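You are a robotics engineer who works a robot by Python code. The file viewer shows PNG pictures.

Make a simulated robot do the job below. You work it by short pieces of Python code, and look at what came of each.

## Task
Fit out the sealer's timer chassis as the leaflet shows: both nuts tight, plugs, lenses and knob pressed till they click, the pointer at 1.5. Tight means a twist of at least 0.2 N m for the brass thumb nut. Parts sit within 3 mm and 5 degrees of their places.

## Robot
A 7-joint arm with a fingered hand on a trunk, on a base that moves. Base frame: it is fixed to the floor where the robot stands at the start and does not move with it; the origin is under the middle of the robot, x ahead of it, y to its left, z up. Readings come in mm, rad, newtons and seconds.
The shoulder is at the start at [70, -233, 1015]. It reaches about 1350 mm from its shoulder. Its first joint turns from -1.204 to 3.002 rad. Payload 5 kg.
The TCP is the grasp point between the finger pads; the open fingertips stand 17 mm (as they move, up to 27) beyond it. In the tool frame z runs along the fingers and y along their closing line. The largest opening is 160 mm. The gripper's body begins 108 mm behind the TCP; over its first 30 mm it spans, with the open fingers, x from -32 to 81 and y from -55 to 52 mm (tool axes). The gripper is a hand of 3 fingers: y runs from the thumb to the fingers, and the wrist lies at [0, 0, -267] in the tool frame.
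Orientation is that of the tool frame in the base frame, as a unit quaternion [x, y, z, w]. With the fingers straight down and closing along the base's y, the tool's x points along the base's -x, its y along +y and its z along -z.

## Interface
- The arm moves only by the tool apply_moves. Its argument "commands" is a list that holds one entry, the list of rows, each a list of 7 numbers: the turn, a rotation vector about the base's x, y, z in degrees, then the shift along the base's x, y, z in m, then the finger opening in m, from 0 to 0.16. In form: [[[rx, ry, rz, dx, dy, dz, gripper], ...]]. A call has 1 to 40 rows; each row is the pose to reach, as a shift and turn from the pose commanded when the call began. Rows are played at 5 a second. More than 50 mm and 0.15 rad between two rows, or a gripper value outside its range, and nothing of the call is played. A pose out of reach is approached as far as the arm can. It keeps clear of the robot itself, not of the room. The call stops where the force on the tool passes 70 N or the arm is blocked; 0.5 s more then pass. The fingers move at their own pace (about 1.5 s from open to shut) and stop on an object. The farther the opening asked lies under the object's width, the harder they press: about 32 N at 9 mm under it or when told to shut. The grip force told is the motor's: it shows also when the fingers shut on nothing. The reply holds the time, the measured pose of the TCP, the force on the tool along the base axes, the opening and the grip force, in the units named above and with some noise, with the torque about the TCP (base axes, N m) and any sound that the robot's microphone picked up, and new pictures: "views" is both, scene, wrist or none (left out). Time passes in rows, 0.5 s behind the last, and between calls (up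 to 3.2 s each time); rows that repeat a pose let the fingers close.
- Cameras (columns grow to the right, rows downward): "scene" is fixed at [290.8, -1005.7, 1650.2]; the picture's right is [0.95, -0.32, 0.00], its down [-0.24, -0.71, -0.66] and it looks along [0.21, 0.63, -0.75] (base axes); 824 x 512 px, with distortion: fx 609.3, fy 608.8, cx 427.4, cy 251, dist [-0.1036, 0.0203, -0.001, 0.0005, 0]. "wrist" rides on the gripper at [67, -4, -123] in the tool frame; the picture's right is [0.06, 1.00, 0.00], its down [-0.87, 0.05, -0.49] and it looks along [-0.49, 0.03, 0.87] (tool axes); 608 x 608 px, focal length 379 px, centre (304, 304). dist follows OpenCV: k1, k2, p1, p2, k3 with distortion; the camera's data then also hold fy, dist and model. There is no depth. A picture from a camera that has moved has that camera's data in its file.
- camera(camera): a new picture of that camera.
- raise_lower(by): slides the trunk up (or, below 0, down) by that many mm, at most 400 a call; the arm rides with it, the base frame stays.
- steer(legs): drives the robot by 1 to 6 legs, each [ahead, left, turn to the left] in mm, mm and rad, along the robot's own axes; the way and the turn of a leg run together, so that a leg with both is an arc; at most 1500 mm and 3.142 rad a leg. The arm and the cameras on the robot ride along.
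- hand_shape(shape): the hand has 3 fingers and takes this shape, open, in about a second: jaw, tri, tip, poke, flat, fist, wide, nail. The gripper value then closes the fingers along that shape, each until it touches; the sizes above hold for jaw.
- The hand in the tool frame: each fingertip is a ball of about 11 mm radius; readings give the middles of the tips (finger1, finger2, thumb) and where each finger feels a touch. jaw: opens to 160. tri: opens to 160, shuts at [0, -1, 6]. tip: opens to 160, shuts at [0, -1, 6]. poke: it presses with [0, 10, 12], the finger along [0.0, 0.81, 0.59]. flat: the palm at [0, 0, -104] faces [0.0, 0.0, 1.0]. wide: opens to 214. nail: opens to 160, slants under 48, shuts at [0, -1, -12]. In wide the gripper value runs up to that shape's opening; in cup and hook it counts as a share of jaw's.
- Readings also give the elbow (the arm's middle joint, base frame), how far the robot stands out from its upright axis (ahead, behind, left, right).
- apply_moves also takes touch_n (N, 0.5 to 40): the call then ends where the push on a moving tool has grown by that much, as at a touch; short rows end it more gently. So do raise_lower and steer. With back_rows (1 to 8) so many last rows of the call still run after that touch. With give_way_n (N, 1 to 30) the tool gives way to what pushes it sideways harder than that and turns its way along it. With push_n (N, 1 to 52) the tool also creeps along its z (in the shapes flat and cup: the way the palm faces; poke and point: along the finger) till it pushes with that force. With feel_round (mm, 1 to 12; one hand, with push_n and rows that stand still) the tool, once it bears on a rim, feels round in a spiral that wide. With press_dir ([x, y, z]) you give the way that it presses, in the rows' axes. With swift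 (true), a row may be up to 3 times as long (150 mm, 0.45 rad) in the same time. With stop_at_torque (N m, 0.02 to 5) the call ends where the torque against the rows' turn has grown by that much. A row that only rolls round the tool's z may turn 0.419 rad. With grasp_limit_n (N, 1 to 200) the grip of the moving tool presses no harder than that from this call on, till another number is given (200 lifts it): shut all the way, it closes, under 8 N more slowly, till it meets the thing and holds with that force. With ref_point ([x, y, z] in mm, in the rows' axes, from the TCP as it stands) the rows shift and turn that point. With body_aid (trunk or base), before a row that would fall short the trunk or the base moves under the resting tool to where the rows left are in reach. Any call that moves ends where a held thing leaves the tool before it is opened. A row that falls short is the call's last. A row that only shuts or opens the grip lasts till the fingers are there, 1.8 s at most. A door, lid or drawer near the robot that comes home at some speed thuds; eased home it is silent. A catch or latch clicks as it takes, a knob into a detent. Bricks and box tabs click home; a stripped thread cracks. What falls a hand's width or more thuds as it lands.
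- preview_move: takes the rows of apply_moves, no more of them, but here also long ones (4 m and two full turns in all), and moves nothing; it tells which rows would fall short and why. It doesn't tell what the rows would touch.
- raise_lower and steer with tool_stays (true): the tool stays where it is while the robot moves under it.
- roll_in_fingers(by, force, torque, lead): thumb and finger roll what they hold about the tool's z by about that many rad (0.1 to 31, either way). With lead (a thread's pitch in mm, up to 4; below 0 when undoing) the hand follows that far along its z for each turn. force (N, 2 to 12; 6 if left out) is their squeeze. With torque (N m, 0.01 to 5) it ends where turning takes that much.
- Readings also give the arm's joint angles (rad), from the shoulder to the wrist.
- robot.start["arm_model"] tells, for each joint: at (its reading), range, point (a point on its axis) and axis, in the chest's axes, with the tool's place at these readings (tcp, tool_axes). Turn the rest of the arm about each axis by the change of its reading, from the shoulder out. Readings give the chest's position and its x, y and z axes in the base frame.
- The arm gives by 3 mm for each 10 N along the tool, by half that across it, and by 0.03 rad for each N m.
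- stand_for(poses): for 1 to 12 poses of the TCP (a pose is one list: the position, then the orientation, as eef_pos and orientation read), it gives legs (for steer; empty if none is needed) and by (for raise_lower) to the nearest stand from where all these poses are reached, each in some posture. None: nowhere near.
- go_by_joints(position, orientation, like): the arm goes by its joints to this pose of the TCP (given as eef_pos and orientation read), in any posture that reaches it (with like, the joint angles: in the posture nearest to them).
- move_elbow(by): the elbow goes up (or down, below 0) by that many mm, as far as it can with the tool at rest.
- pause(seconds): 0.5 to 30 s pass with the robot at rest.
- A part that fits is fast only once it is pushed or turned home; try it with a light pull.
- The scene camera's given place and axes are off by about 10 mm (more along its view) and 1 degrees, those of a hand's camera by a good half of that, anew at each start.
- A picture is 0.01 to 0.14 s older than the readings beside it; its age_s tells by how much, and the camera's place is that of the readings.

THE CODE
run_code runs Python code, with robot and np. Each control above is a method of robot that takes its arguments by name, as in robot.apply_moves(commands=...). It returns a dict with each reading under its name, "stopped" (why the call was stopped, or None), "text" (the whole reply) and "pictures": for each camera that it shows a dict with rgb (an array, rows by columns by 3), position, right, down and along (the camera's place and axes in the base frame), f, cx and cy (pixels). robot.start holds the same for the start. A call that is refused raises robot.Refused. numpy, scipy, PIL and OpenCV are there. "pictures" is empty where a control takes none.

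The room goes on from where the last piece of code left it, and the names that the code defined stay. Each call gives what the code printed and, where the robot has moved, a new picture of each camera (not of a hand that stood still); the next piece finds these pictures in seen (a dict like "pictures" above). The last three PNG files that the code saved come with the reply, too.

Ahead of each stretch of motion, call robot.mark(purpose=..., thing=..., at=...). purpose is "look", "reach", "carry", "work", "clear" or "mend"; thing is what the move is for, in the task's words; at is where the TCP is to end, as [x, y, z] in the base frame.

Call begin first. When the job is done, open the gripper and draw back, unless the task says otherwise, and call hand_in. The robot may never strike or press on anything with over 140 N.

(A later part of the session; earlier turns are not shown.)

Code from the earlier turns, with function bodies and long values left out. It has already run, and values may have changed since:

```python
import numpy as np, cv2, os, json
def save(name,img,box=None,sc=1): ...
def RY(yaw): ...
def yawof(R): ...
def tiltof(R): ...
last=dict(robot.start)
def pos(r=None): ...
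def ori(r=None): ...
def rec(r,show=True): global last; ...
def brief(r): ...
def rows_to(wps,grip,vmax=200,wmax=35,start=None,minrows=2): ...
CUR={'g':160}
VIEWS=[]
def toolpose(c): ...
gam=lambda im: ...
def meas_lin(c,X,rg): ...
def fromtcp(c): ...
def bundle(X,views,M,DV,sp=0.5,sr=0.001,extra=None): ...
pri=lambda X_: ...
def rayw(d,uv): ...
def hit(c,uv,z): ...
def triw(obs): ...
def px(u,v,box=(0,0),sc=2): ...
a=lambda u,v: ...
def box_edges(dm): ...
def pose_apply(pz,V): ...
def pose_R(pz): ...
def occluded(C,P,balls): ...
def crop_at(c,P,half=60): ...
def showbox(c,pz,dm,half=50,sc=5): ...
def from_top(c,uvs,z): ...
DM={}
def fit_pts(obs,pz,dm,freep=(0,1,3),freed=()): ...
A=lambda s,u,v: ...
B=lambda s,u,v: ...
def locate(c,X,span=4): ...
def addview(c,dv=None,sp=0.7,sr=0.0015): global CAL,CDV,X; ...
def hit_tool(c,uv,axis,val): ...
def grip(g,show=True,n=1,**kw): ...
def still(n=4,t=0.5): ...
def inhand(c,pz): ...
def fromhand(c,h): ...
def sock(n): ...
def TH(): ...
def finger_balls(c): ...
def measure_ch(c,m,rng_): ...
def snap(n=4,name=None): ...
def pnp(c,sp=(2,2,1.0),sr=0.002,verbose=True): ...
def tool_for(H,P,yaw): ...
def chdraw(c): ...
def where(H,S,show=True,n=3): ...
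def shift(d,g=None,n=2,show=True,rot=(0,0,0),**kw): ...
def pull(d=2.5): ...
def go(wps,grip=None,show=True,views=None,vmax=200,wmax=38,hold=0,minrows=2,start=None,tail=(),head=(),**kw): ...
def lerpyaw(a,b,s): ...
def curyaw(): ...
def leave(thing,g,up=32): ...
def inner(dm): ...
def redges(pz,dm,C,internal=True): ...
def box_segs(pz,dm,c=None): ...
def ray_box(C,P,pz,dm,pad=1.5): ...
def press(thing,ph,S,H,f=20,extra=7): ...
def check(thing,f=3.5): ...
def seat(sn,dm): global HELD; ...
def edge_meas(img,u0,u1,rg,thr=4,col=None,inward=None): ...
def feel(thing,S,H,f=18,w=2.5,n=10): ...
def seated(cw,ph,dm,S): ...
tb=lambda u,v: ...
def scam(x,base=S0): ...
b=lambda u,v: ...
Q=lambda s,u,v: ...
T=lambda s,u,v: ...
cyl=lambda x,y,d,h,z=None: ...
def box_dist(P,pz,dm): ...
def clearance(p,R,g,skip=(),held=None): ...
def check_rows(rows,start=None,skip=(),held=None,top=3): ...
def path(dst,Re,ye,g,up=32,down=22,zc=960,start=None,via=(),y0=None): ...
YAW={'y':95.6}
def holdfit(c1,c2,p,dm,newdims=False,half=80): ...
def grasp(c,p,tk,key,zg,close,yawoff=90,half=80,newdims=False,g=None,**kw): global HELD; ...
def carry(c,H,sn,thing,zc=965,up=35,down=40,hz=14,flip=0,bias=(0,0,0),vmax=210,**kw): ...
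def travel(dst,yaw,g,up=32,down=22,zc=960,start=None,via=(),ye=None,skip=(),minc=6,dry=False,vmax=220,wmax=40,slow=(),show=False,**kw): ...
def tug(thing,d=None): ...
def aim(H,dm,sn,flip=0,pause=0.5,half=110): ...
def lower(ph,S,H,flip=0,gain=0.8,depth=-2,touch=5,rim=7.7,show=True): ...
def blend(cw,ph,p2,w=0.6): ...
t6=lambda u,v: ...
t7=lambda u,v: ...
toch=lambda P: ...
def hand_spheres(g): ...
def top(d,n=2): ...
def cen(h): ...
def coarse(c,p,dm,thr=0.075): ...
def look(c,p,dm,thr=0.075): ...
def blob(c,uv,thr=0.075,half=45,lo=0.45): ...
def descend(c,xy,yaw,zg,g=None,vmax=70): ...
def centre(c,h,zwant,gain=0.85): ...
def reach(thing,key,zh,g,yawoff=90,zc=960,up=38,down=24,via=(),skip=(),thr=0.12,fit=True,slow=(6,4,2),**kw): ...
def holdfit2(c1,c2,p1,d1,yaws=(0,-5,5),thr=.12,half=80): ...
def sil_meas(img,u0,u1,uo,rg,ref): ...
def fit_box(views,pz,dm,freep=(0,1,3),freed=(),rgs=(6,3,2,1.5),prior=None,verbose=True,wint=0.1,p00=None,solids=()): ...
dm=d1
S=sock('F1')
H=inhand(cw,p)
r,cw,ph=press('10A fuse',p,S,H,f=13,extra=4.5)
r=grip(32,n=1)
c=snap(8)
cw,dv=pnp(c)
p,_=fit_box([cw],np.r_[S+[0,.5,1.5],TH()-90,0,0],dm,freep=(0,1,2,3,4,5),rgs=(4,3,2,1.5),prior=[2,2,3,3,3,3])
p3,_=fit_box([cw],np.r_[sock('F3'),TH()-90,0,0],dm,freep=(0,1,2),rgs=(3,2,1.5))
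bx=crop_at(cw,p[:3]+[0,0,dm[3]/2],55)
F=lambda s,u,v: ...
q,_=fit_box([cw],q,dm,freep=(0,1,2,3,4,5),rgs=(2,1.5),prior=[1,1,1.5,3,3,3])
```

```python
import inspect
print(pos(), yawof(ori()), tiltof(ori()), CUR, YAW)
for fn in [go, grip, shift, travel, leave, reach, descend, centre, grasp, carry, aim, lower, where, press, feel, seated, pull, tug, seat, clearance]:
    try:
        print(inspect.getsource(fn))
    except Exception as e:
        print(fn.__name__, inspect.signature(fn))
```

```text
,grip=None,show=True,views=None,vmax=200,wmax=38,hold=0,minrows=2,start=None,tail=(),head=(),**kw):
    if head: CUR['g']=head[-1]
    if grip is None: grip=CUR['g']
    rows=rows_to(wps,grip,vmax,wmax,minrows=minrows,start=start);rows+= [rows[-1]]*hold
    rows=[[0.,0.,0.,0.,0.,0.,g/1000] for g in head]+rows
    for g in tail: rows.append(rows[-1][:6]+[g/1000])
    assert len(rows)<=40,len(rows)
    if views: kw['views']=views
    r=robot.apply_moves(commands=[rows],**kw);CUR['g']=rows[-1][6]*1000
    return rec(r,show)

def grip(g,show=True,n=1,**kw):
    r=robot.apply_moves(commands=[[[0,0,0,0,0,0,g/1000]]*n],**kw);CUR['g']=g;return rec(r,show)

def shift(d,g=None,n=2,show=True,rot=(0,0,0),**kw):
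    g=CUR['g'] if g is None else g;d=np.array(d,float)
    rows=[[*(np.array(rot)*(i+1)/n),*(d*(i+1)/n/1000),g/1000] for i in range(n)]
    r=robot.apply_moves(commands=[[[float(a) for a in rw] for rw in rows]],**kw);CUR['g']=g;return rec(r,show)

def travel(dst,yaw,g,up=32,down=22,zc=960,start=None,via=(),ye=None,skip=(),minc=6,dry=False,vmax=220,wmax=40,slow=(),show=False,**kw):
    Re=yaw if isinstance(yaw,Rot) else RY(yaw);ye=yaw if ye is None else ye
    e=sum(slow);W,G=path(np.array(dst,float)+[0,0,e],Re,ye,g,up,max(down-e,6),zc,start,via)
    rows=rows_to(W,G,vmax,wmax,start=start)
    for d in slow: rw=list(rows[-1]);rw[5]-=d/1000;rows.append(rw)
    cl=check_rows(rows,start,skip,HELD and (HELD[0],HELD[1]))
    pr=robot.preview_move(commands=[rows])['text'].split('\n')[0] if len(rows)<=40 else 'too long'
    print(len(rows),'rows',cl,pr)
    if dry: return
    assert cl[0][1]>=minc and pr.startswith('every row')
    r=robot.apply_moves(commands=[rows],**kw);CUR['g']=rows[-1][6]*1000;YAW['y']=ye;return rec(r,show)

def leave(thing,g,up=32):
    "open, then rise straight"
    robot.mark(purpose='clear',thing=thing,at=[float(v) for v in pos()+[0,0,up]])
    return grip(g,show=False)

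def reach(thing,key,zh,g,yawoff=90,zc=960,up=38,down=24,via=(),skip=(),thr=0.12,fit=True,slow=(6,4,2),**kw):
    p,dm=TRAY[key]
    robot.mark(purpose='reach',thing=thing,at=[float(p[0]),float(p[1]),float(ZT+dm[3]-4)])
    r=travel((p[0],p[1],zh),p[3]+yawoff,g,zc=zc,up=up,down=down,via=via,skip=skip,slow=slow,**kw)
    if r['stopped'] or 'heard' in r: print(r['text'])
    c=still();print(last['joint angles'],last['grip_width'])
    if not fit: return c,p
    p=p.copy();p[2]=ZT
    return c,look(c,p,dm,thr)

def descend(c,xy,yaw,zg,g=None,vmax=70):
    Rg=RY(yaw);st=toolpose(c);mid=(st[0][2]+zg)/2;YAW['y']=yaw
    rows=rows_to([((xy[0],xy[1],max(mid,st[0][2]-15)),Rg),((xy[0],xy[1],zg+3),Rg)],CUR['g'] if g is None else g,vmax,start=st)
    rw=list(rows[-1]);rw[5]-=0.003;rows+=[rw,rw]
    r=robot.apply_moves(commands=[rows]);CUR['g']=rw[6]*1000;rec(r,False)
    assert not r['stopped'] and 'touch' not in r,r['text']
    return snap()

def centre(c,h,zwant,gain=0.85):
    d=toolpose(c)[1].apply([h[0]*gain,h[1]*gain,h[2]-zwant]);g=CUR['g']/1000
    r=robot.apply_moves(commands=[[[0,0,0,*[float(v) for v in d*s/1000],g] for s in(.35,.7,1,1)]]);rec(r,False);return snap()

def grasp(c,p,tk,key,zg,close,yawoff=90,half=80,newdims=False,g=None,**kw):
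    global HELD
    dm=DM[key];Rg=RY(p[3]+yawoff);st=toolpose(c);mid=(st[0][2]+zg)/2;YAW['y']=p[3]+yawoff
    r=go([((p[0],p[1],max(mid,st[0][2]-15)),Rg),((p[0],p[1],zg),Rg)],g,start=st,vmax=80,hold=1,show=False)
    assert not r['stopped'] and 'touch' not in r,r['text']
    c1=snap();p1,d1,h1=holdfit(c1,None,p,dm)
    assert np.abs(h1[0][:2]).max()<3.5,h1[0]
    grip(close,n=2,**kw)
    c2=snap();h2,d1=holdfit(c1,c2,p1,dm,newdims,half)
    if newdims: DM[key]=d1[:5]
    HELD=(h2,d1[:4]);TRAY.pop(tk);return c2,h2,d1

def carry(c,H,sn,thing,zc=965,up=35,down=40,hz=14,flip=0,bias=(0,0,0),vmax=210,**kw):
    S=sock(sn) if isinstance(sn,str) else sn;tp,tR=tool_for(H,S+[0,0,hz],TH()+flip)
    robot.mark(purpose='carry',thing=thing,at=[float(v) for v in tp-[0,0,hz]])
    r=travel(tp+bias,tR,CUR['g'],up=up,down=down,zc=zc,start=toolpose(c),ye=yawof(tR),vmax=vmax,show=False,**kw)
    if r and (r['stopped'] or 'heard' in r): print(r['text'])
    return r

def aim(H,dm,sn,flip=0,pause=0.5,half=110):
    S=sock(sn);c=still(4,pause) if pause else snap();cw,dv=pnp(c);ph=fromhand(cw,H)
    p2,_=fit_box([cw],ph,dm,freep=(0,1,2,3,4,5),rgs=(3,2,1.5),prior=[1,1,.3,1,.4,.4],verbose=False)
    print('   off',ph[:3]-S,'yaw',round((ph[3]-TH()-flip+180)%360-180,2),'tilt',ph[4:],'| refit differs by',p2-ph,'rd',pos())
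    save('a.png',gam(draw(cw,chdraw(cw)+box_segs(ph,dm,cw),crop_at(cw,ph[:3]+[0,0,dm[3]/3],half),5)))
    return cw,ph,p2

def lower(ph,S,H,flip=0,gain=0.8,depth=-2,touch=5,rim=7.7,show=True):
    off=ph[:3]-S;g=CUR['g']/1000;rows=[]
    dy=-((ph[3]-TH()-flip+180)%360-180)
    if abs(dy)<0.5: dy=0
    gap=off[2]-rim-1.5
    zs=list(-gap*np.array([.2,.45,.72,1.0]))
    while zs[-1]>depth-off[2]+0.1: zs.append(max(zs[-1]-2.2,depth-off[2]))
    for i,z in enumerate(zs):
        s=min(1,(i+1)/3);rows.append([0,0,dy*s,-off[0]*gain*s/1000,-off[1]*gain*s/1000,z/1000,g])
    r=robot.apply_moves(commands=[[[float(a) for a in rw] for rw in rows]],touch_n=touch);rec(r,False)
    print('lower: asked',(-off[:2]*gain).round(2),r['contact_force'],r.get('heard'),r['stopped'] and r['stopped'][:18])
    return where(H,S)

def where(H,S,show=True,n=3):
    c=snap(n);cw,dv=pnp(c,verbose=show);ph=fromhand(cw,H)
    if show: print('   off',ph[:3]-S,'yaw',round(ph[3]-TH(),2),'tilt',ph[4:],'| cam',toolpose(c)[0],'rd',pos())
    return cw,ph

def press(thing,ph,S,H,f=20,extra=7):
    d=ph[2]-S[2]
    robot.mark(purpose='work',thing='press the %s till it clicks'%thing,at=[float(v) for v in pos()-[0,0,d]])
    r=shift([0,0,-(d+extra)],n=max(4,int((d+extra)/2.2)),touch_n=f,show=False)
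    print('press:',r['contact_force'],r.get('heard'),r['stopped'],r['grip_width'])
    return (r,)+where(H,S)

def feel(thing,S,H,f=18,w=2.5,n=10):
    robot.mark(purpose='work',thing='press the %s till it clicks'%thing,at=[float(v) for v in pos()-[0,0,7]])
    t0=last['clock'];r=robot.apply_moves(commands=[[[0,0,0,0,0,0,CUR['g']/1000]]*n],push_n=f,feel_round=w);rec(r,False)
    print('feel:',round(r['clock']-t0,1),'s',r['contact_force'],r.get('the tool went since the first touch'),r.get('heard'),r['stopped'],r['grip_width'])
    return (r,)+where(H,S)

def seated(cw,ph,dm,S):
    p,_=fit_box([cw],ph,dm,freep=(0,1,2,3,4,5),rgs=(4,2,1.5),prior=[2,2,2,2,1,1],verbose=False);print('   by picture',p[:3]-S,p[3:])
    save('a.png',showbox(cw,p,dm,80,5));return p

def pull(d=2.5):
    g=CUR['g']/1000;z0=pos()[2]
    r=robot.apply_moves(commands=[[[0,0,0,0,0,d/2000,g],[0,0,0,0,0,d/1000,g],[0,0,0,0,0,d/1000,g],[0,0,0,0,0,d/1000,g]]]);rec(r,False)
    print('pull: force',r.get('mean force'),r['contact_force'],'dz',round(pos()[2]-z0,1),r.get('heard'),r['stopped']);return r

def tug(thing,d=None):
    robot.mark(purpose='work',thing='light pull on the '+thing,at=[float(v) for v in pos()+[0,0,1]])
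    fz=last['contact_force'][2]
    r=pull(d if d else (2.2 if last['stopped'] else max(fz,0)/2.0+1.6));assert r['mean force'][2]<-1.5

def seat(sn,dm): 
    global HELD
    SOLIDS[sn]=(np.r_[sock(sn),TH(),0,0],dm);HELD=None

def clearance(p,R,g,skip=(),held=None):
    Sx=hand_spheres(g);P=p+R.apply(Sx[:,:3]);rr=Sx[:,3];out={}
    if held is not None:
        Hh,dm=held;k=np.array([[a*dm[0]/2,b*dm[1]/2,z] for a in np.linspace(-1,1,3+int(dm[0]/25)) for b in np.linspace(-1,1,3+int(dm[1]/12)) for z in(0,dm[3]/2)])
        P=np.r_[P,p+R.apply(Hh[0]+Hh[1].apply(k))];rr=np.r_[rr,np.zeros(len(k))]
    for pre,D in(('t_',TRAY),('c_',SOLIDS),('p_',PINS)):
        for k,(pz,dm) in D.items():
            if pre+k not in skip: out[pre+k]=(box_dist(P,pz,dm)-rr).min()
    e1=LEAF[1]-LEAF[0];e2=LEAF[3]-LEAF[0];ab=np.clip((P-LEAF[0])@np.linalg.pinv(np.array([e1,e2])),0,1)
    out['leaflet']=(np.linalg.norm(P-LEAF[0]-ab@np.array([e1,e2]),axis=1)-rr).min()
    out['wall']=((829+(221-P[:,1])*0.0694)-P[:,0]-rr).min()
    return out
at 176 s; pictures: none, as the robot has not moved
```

```python
print(pos(), yawof(ori()), tiltof(ori()), CUR, YAW, q)
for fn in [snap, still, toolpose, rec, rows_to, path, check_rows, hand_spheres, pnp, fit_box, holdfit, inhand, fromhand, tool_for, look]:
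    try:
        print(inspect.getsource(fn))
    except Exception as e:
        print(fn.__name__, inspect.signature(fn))
```

```text
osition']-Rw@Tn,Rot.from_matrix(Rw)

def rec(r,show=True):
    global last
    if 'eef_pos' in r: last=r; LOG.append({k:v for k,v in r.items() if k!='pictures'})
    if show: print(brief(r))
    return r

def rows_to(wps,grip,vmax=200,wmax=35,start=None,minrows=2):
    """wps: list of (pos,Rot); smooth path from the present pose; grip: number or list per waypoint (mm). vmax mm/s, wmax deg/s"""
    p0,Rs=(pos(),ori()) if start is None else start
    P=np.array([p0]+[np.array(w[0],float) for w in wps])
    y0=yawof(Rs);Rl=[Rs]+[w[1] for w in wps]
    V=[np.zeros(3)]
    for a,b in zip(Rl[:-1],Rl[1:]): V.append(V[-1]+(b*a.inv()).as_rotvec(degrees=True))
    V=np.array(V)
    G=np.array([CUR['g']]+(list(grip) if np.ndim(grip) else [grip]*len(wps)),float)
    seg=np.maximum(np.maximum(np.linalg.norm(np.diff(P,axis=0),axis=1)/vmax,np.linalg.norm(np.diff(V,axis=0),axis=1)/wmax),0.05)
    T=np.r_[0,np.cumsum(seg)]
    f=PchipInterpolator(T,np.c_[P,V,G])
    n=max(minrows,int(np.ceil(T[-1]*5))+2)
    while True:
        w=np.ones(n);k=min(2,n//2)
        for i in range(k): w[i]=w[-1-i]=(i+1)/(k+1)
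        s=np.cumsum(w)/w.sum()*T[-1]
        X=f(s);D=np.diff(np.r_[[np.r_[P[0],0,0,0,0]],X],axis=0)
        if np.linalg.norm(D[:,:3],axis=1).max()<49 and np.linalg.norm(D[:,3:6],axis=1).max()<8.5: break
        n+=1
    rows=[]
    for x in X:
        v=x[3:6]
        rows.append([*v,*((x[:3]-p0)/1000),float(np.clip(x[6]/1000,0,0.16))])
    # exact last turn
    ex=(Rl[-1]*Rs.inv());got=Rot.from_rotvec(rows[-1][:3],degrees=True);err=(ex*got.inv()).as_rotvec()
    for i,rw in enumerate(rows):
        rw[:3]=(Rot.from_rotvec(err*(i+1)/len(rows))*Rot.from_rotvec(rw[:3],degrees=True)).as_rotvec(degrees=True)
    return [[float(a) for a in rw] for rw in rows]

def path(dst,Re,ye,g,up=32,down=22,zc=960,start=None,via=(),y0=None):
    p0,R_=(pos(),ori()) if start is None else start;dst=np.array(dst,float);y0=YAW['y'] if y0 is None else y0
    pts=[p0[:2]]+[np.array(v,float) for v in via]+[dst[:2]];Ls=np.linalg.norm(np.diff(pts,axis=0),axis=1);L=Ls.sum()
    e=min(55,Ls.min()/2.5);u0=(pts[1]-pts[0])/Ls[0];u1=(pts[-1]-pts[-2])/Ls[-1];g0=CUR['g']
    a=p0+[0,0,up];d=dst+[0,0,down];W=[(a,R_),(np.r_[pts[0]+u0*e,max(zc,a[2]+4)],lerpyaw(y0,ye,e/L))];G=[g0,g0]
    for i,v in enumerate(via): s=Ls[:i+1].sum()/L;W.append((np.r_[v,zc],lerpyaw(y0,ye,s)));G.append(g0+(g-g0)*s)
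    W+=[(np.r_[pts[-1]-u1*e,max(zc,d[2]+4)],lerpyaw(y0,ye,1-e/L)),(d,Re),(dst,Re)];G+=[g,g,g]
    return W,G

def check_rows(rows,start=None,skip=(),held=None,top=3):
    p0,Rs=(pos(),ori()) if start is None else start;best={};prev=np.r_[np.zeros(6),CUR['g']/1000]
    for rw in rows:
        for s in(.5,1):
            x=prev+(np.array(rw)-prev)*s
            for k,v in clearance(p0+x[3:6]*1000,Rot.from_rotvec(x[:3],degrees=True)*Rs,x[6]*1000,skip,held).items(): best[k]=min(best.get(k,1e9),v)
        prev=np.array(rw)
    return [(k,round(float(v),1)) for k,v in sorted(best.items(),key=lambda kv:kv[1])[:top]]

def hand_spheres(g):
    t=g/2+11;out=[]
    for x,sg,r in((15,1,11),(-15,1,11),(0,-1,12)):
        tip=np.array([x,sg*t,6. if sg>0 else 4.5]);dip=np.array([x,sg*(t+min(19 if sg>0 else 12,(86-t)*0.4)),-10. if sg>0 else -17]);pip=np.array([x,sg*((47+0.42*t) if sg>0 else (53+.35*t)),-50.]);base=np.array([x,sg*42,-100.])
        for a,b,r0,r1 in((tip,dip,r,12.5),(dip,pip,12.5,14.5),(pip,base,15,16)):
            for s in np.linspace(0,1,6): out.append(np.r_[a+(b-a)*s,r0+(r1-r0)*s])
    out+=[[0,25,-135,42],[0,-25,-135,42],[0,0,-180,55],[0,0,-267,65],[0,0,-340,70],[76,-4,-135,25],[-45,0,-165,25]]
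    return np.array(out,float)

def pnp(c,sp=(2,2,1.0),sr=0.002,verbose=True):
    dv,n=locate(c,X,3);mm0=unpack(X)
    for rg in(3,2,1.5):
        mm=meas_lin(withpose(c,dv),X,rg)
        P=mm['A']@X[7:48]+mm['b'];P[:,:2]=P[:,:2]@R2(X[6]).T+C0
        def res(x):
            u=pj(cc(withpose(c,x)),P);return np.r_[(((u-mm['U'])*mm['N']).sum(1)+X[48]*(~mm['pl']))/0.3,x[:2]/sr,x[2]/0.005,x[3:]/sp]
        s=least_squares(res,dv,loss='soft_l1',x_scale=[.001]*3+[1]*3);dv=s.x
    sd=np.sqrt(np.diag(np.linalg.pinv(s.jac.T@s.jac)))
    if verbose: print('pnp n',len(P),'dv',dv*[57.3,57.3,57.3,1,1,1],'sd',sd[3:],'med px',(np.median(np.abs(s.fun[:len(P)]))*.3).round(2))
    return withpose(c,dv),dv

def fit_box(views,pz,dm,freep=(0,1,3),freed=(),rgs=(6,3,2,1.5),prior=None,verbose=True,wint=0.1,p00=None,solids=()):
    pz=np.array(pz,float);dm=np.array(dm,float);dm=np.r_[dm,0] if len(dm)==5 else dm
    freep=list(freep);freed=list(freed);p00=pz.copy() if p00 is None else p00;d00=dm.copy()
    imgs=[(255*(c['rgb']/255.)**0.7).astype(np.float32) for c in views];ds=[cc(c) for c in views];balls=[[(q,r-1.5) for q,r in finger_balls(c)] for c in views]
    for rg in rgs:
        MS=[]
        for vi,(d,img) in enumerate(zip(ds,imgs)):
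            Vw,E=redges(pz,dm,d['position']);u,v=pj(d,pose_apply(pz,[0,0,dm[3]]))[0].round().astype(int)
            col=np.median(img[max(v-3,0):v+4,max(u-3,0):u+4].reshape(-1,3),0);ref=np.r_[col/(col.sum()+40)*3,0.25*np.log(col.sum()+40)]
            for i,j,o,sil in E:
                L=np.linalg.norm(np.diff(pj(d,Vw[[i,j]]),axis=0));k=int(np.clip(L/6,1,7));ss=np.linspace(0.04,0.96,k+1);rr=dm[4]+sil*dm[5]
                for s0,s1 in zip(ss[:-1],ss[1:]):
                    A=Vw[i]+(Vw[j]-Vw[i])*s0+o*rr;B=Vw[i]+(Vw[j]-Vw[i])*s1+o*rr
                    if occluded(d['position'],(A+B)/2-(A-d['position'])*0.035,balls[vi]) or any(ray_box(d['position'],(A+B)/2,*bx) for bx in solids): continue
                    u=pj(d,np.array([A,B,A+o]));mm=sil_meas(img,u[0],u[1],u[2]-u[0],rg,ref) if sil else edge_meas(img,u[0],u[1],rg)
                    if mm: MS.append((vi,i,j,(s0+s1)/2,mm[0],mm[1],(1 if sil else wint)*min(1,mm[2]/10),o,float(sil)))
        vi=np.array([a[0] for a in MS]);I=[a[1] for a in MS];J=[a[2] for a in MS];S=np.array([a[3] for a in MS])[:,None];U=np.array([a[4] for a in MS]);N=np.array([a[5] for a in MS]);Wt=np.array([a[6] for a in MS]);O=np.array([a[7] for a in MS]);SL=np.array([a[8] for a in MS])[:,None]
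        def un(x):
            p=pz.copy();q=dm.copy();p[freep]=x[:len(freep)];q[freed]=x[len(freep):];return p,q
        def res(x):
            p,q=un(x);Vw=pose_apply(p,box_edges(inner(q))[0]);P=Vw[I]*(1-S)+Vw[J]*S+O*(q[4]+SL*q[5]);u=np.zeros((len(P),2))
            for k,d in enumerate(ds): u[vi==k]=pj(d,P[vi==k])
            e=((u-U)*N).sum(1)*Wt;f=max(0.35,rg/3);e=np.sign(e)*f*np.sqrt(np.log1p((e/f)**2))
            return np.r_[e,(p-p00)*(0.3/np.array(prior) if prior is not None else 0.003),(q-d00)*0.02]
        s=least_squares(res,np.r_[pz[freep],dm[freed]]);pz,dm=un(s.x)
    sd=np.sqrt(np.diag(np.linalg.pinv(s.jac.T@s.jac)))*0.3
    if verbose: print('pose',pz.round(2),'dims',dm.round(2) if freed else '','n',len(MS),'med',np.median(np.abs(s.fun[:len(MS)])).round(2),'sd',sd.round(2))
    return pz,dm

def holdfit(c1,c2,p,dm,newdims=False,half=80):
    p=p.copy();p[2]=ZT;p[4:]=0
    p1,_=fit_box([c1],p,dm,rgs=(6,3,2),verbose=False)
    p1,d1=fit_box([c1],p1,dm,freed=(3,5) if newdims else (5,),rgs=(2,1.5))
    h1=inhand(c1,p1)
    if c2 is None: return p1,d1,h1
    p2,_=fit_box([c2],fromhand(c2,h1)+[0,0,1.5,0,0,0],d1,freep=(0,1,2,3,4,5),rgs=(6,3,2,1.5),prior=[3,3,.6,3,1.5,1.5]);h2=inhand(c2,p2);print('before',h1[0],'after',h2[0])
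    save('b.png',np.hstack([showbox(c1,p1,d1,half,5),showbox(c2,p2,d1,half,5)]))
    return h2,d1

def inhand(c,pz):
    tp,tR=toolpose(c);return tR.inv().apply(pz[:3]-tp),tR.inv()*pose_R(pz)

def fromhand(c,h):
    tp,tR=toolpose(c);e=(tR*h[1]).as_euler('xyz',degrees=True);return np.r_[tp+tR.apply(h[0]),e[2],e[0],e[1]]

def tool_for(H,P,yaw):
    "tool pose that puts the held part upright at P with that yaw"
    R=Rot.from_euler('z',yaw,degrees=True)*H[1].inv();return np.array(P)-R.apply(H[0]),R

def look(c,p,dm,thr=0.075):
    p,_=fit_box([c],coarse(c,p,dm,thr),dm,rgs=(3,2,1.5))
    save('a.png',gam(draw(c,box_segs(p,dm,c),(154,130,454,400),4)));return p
at 176 s; pictures: none, as the robot has not moved
```

```python
c=snap(4)
S=sock('F1')
cw,dv=pnp(c)
save('a.png',gam(c['rgb']),None,1.6) if False else None
from PIL import Image
Image.fromarray(np.clip(gam(c['rgb']),0,255).astype(np.uint8)).resize((1216,1216),Image.LANCZOS).save('a.png')
save('b.png',showbox(cw,q,DM['F'],90,6))
sc=robot.camera(camera='scene')['pictures']['scene']
Image.fromarray(sc['rgb']).resize((1648,1024),Image.LANCZOS).save('c.png')
print(last['text'])
```

```text
pnp n 18 dv [-0.002  0.013  0.036 -0.747  0.412 -0.308] sd [0.073 0.08  0.18 ] med px 0.15
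clock: 176.1
eef_pos: [474.2, -323.5, 877.2]
orientation: [0.0, 1.0, 0.011, -0.006]
contact_force: [-0.3, 3.8, 0.9]
mean force: [-0.35, -0.51, 1.82]
torque: [0.02, -0.01, 0.05]
grip_width: 33.3
grip_force: 0.0
shape: tip
fingertips: [[14.9, 26.6, 6.6], [-15.2, 29.2, 6.4], [-0.4, -25.7, 4.0]]
touch: [-, -, [-7.3, -32.0, 14.7]]
joint angles: [1.323, 0.955, -1.92, 2.068, -1.127, -0.365, 0.991]
elbow: [318.8, -685.0, 1413.0]
joints allow a turn about the tool's z of: [1.92, -4.014]
trunk travel left (down, up): [-904.0, 36.0]
robot x, y, heading: [-49.8, 8.2, -0.058]
stands out: [654.0, 280.0, 280.0, 768.0]
chest position: [-46.2, 1.8, 1513.9]
chest axes: [[0.9983, -0.0581, -0.0036], [0.0582, 0.9983, 0.0045], [0.0033, -0.0047, 1.0]]
stops so far: 1
at 176 s; pictures: a.png, b.png, c.png
```

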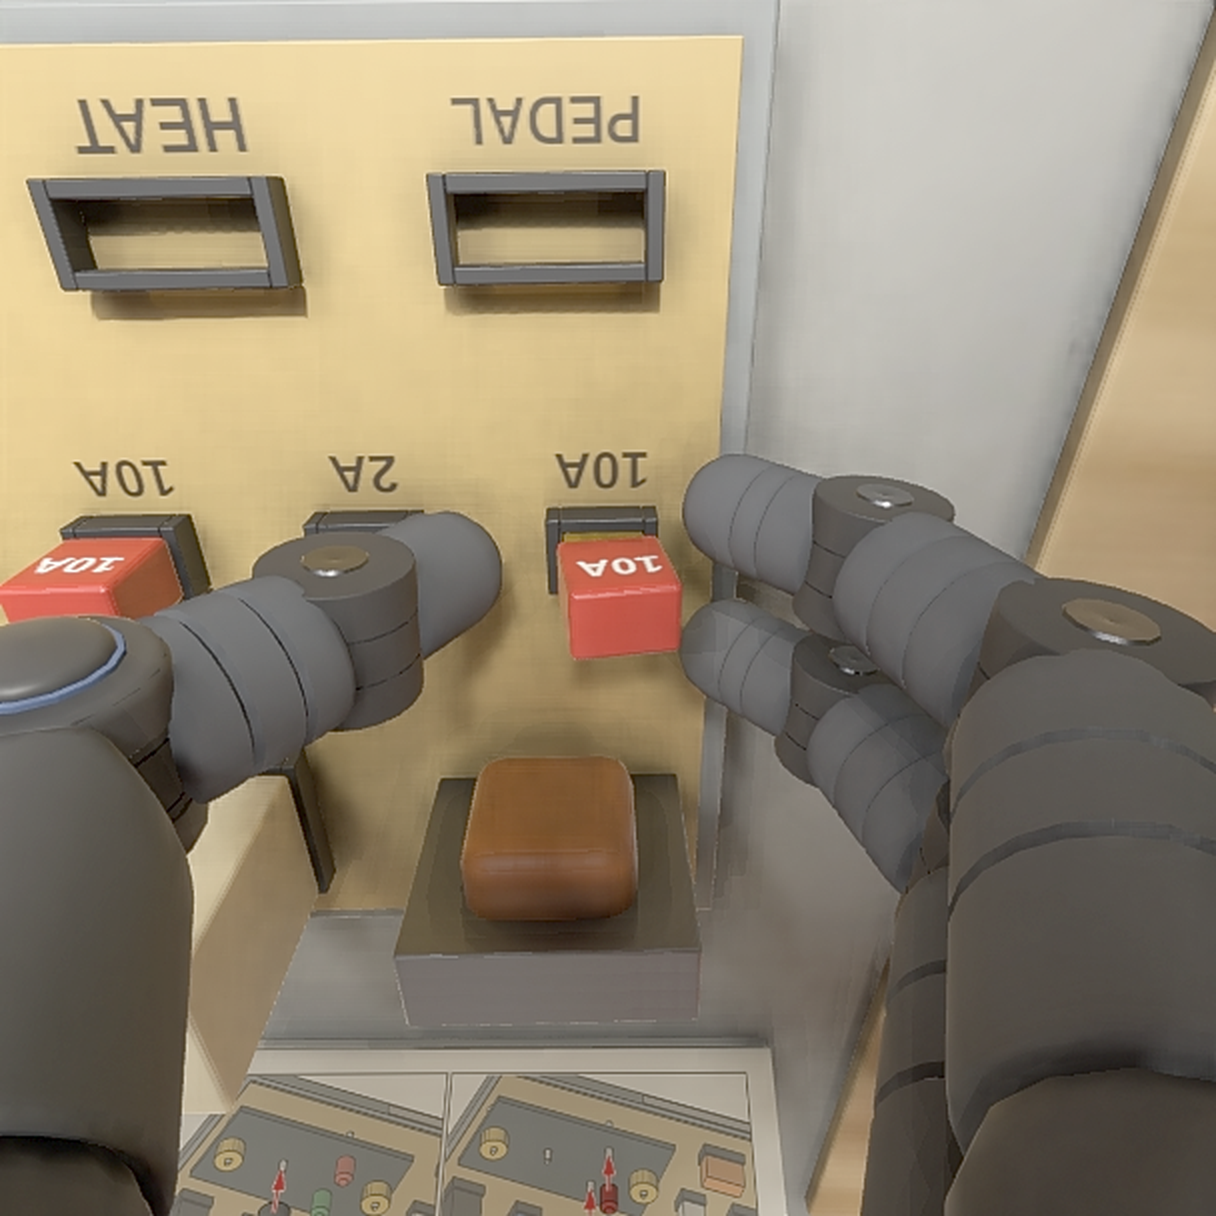

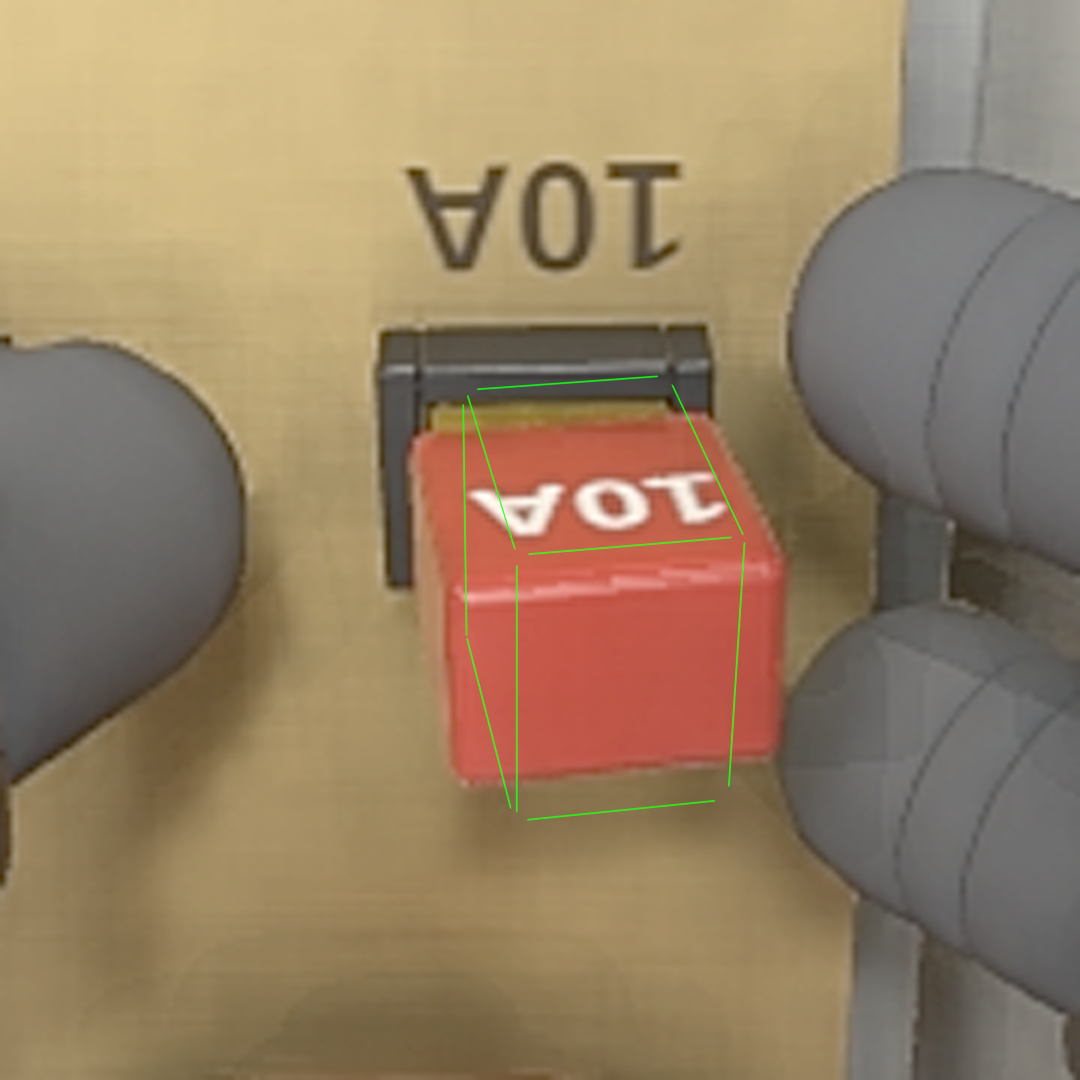

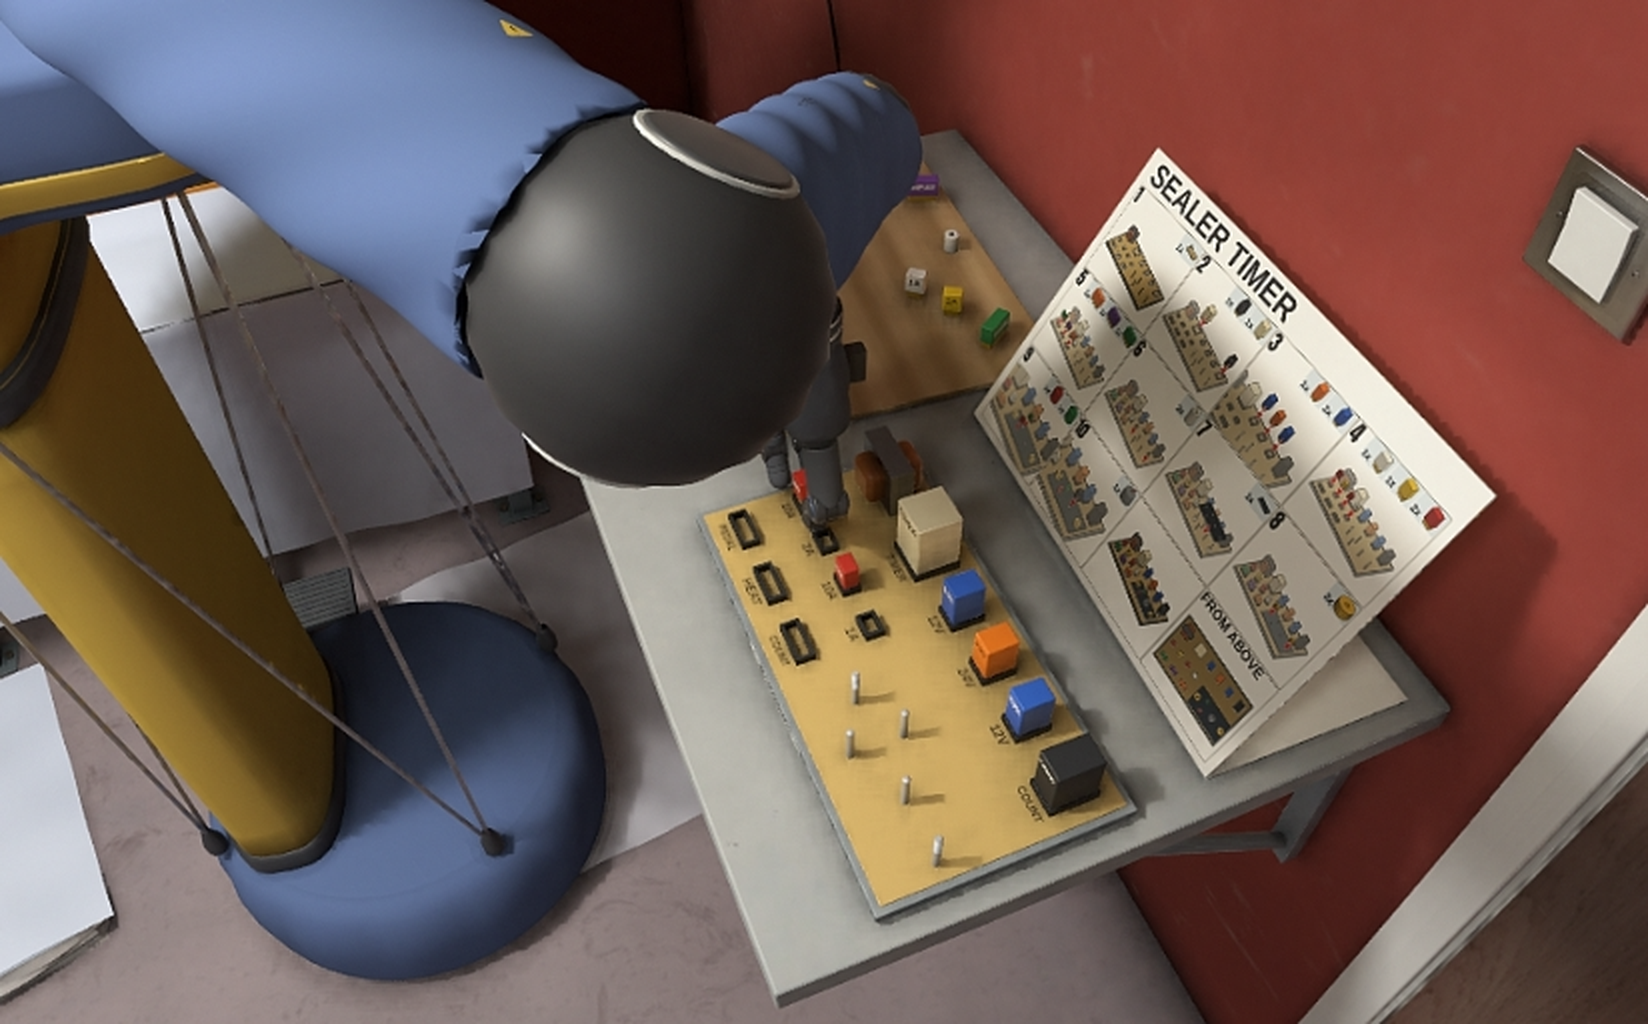

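```python
print(q, q[:3]-S, DM, pos(), yawof(ori()), tiltof(ori()), CUR, YAW)
q2,_=fit_box([cw],q,DM['Fw'],freep=(0,1,2,3,4,5),rgs=(4,2,1.5),prior=[2,2,2,4,4,4])
print(q2[:3]-S,q2[3:], pose_apply(q2,[0,0,28.9])-S)
save('b.png',showbox(cw,q2,DM['Fw'],90,6))
```

```text
[ 474.413 -319.213  854.026  -86.424   -5.012   -9.245] [1.133 0.06  1.306] {'V': array([28.   , 22.   ,  7.5  , 43.753,  1.3  ]), 'TIMER': array([40. , 40. ,  7.5, 62.4,  1. ]), 'COUNT': array([40. , 28. ,  7.5, 50.5,  2. ]), 'F': array([14. , 20. ,  7.5, 28.9,  1. ]), 'P': array([14.  , 36.  ,  7.5 , 27.46,  1.  ]), 'Fw': array([20. , 14. ,  7.5, 28.9,  1. ])} [ 474.2 -323.5  877.2] 0.0 [-0.687  1.26 ] {'g': 32} {'y': np.float64(-1.3305816314612873)}
pose [ 474.91 -318.92  853.04  -85.96   -4.99   -8.6 ] dims  n 33 med 0.08 sd [0.23 0.21 0.7  0.6  0.75 0.72]
[1.634 0.357 0.32 ] [-85.959  -4.992  -8.6  ] [ 3.839  4.828 28.787]
at 176 s; pictures: b.png
```

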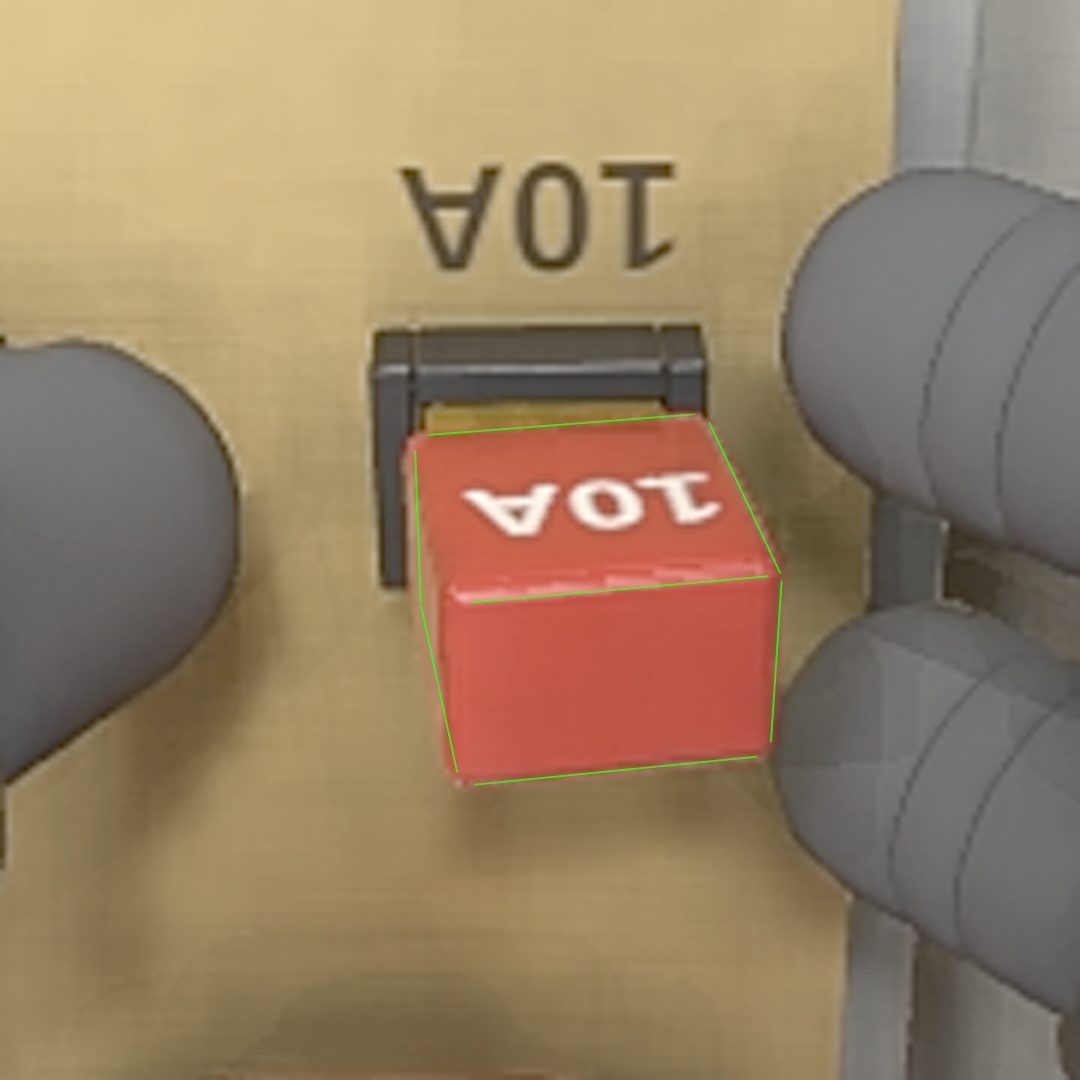

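```python
tp,tR=toolpose(cw);print('true tcp',tp-S,'thumb',tp+tR.apply(last['fingertips'][2])-S)
e=pos()-tp
R0=RY(0)
robot.mark(purpose='mend',thing='10A fuse: thumb onto its top',at=[float(v) for v in S+[2.4,28.8,46]])
wps=[(S+e+[1.8,-1,40],R0),(S+e+[2.4,4,57],R0),(S+e+[2.4,20,61],R0),(S+e+[2.4,28.8,57],R0)]
r=go(wps,vmax=90,hold=1,show=False);YAW['y']=0
print(brief(r))
c=still();cw,dv=pnp(c)
tp,tR=toolpose(cw);th=tp+tR.apply(last['fingertips'][2]);print('thumb',th-S)
q3,_=fit_box([cw],q2,DM['Fw'],freep=(0,1,2,3,4,5),rgs=(4,2,1.5),prior=[2,2,2,4,4,4]);print(q3[:3]-S,q3[3:],pose_apply(q3,[0,0,28.9])-S)
save('b.png',showbox(cw,q3,DM['Fw'],120,4))
```

```text
true tcp [ 0.014 -4.512 24.518] thumb [  0.377 -30.121  19.969]
clock: 177.8 | eef_pos: [476.8, -290.8, 909.5] | contact_force: [0.1, -0.2, -0.1] | torque: [0.03, 0.0, 0.0] | grip_width: 32.0 | grip_force: 0.1 | shape: tip | fingertips: [[14.9, 26.6, 6.6], [-14.7, 27.7, 7.2], [0.3, -27.7, 4.7]] | joint angles: [1.356, 0.895, -1.892, 2.119, -1.218, -0.37, 1.124] | joints allow a turn about the tool's z of: [1.92, -4.189] | stops so far: 1 | yaw 0.00 tilt [-0.229 -0.115]
pnp n 25 dv [ 0.042  0.001  0.013 -1.037  0.538 -0.785] sd [0.134 0.119 0.217] med px 0.14
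thumb [ 3.069  0.609 51.989]
pose [ 475.01 -320.52  853.29  -84.57   -4.17  -13.3 ] dims  n 10 med 0.04 sd [1.49 0.6  1.92 3.31 2.92 0.94]
[ 1.727 -1.252  0.571] [-84.566  -4.168 -13.298] [ 3.191  5.547 28.622]
at 178 s; pictures: scene, wrist, b.png
```

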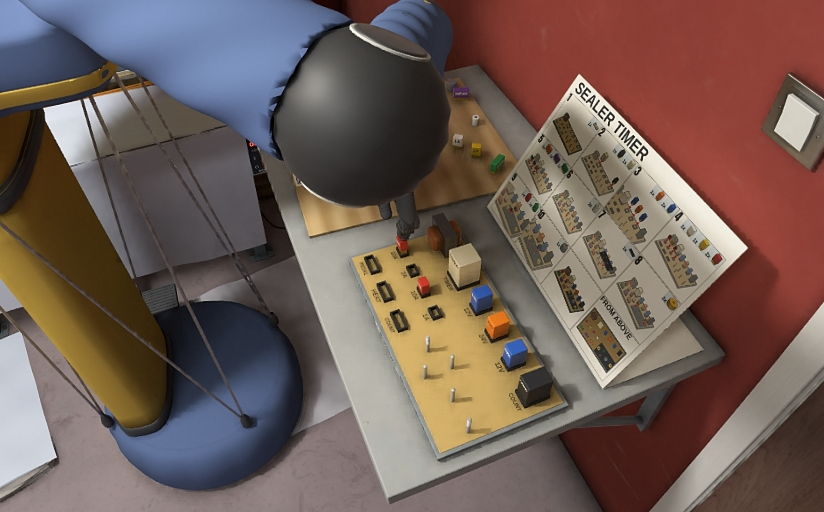

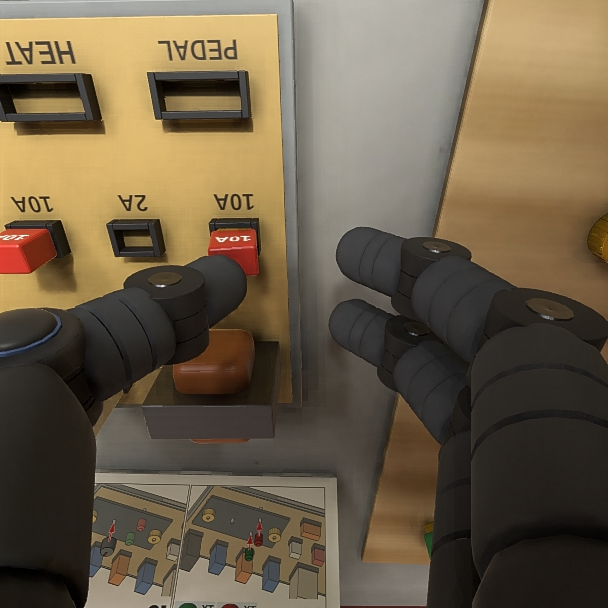

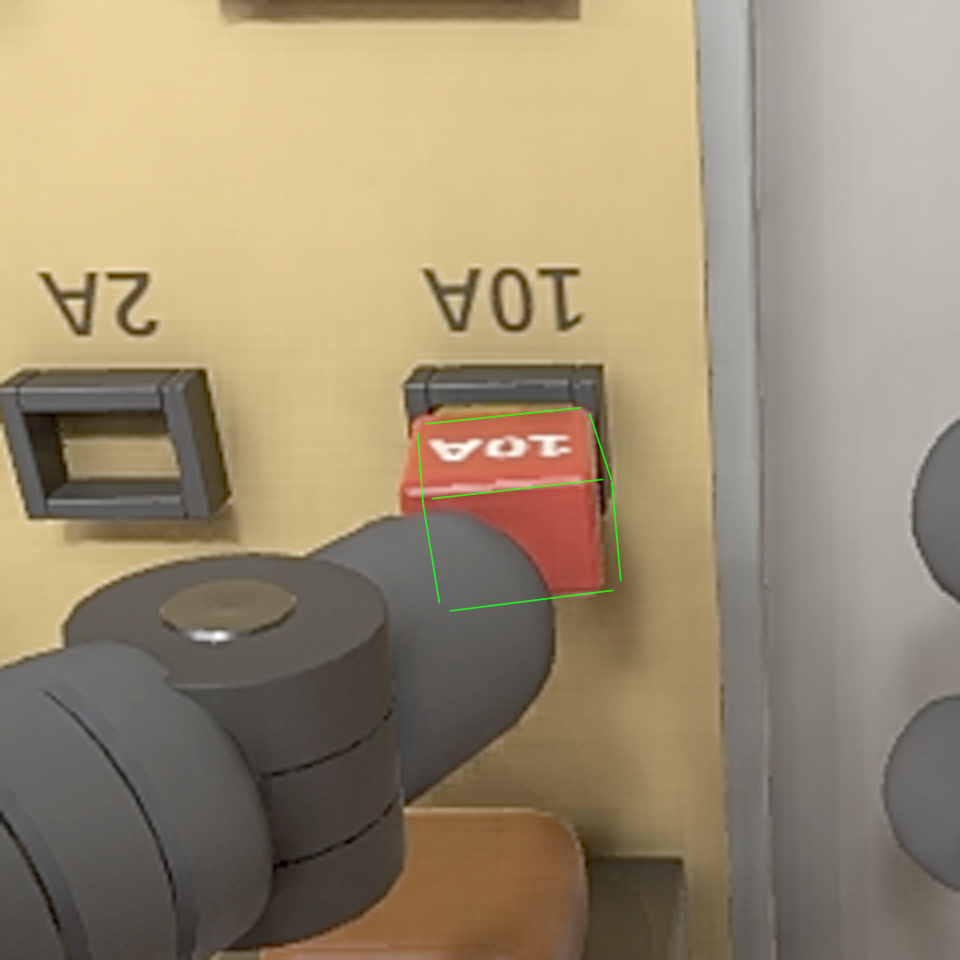

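```python
cwB=cw;cwA,_=pnp(VIEWS[-2])
for dz in (0,3,6):
    p0=q2.copy();ray=(cwA['position']-pose_apply(q2,[0,0,20]));ray/=ray[2];p0[:3]+=ray*dz
    q4,_=fit_box([cwA,cwB],p0,DM['Fw'],freep=(0,1,2,3,4,5),rgs=(4,2,1.5),prior=[4,4,4,6,6,6]);print(q4[:3]-S,q4[3:],pose_apply(q4,[0,0,28.9])-S)
    q5,_=fit_box([cwB],p0,DM['Fw'],freep=(0,1,2,3,4,5),rgs=(6,4,2,1.5),prior=[3,3,3,4,4,4]);print('  B only',q5[:3]-S,q5[3:],pose_apply(q5,[0,0,28.9])-S)
save('b.png',np.hstack([showbox(cwA,q4,DM['Fw'],70,6),showbox(cwB,q4,DM['Fw'],70,6)]))
```

```text
pnp n 18 dv [-0.002  0.013  0.036 -0.747  0.412 -0.308] sd [0.073 0.08  0.18 ] med px 0.15
pose [ 475.25 -318.73  851.61  -85.97   -6.36   -8.7 ] dims  n 35 med 0.14 sd [0.18 0.22 0.48 0.53 0.66 0.69]
[ 1.971  0.543 -1.114] [-85.967  -6.355  -8.703] [ 4.856  5.103 27.278]
pose [ 474.59 -319.72  853.01  -86.03   -4.64   -8.52] dims  n 10 med 0.02 sd [1.88 0.67 2.85 1.46 3.37 3.78]
  B only [ 1.311 -0.45   0.29 ] [-86.028  -4.644  -8.522] [ 3.35   3.971 28.777]
pose [ 474.31 -317.87  854.97  -84.41   -3.21   -5.49] dims  n 37 med 0.13 sd [0.25 0.2  0.75 0.53 0.74 0.65]
[1.025 1.4   2.252] [-84.405  -3.213  -5.486] [ 2.369  4.303 30.974]
pose [ 473.25 -319.24  856.02  -85.79   -4.97   -7.81] dims  n 9 med 0.02 sd [1.88 0.7  2.85 3.33 3.37 1.66]
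  B only [-0.028  0.037  3.299] [-85.787  -4.973  -7.812] [ 2.183  4.124 31.823]
pose [ 474.6  -319.79  854.71  -86.9    -3.36  -10.08] dims  n 40 med 0.12 sd [0.17 0.2  0.5  0.53 0.56 0.56]
[ 1.316 -0.522  1.991] [-86.896  -3.361 -10.082] [ 2.735  4.613 30.396]
pose [ 476.34 -319.12  859.97  -86.38    2.7    -8.02] dims  n 13 med 0.1 sd [0.97 2.98 2.86 1.44 1.41 3.79]
  B only [3.061 0.153 7.247] [-86.384   2.698  -8.023] [ 1.45   4.088 35.832]
at 178 s; pictures: b.png
```

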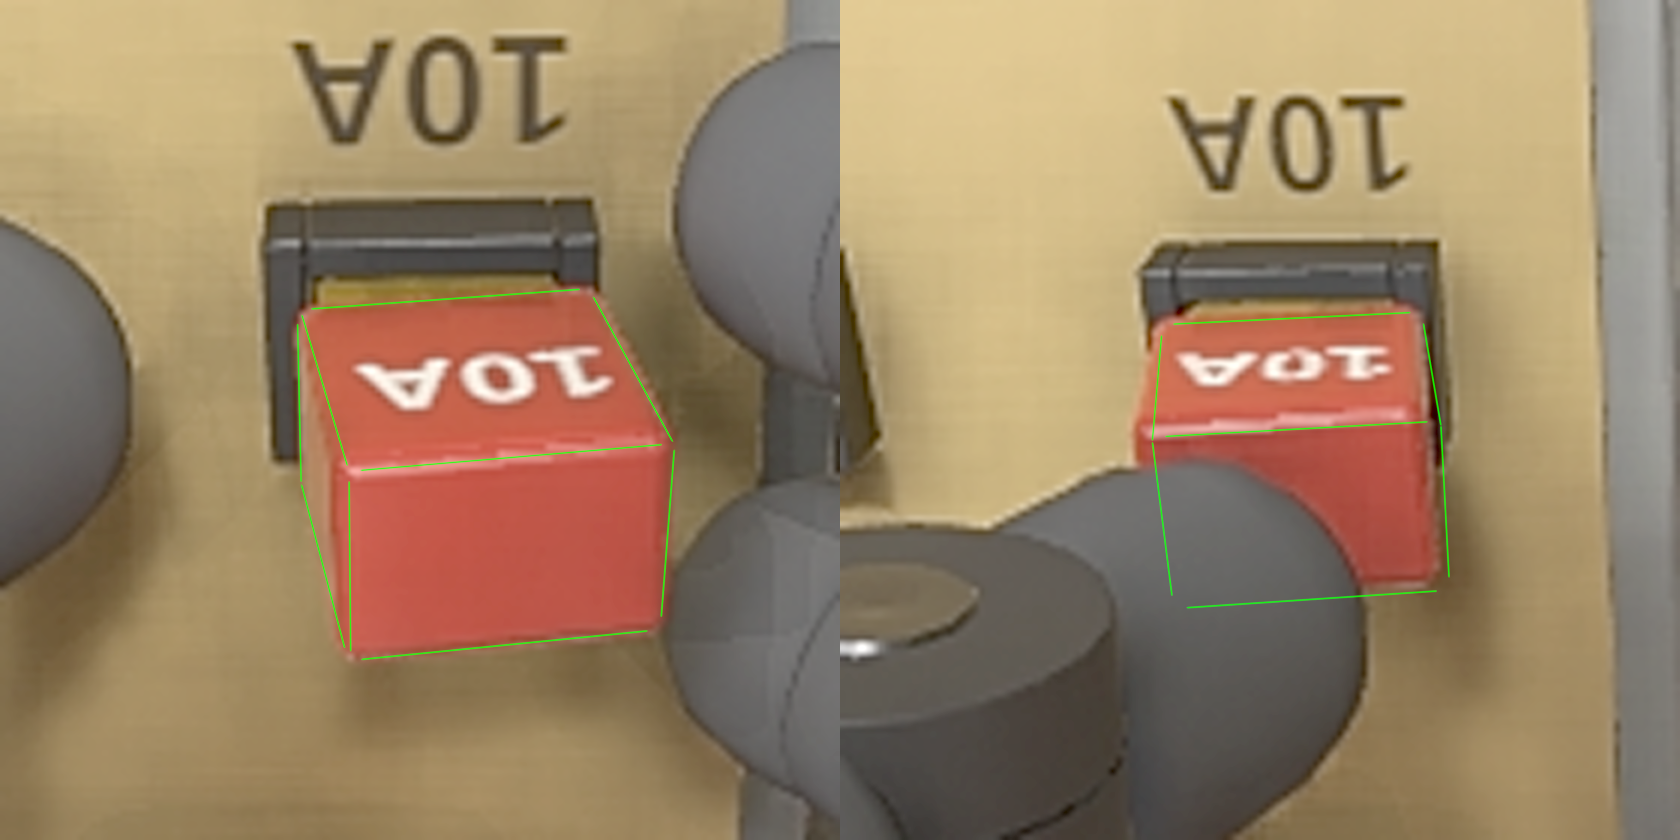

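```python
robot.mark(purpose='work',thing='press the 10A fuse till it clicks',at=[float(v) for v in pos()+[-3,-1.5,-13]])
g=CUR['g']/1000
zs=[-2.5,-5,-7.2,-9.4,-11.6,-13.8,-16,-18,-20]
xs=[-.8,-1.5,-2,-2.4,-2.8,-3,-3,-3,-3];ys=[0,0,0,-.6,-1.2,-1.8,-2.2,-2.4,-2.4]
r=robot.apply_moves(commands=[[[0,0,0,x/1000,y/1000,z/1000,g] for x,y,z in zip(xs,ys,zs)]],touch_n=16);rec(r)
c=snap();cw,dv=pnp(c)
tp,tR=toolpose(cw);th=tp+tR.apply(last['fingertips'][2]);print('thumb',th-S)
save('b.png',showbox(cw,np.r_[S,TH(),0,0],DM['F'],100,5))
```

```text
clock: 180.2 | eef_pos: [475.7, -293.2, 902.2] | contact_force: [-0.2, -0.6, 0.5] | torque: [-0.05, -0.04, 0.01] | grip_width: 32.0 | grip_force: 0.0 | shape: tip | fingertips: [[14.9, 26.6, 6.6], [-14.7, 27.7, 7.2], [-0.4, -26.2, 5.6]] | touch: [-, -, [-5.5, -31.2, 19.5]] | joint angles: [1.354, 0.892, -1.909, 2.115, -1.206, -0.379, 1.121] | joints allow a turn about the tool's z of: [1.92, -4.189] | heard: snap | stops so far: 1 | stopped in row 7: the force on the tool changed by as much as was asked; the commanded pose now lies on the row's line, as far along as the tool got | yaw 0.11 tilt [-0.229 -0.229]
pnp n 23 dv [-0.017 -0.018  0.077  0.995 -0.011  0.318] sd [0.132 0.102 0.214] med px 0.09
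thumb [ 2.139  0.219 44.347]
at 180 s; pictures: scene, wrist, b.png
```

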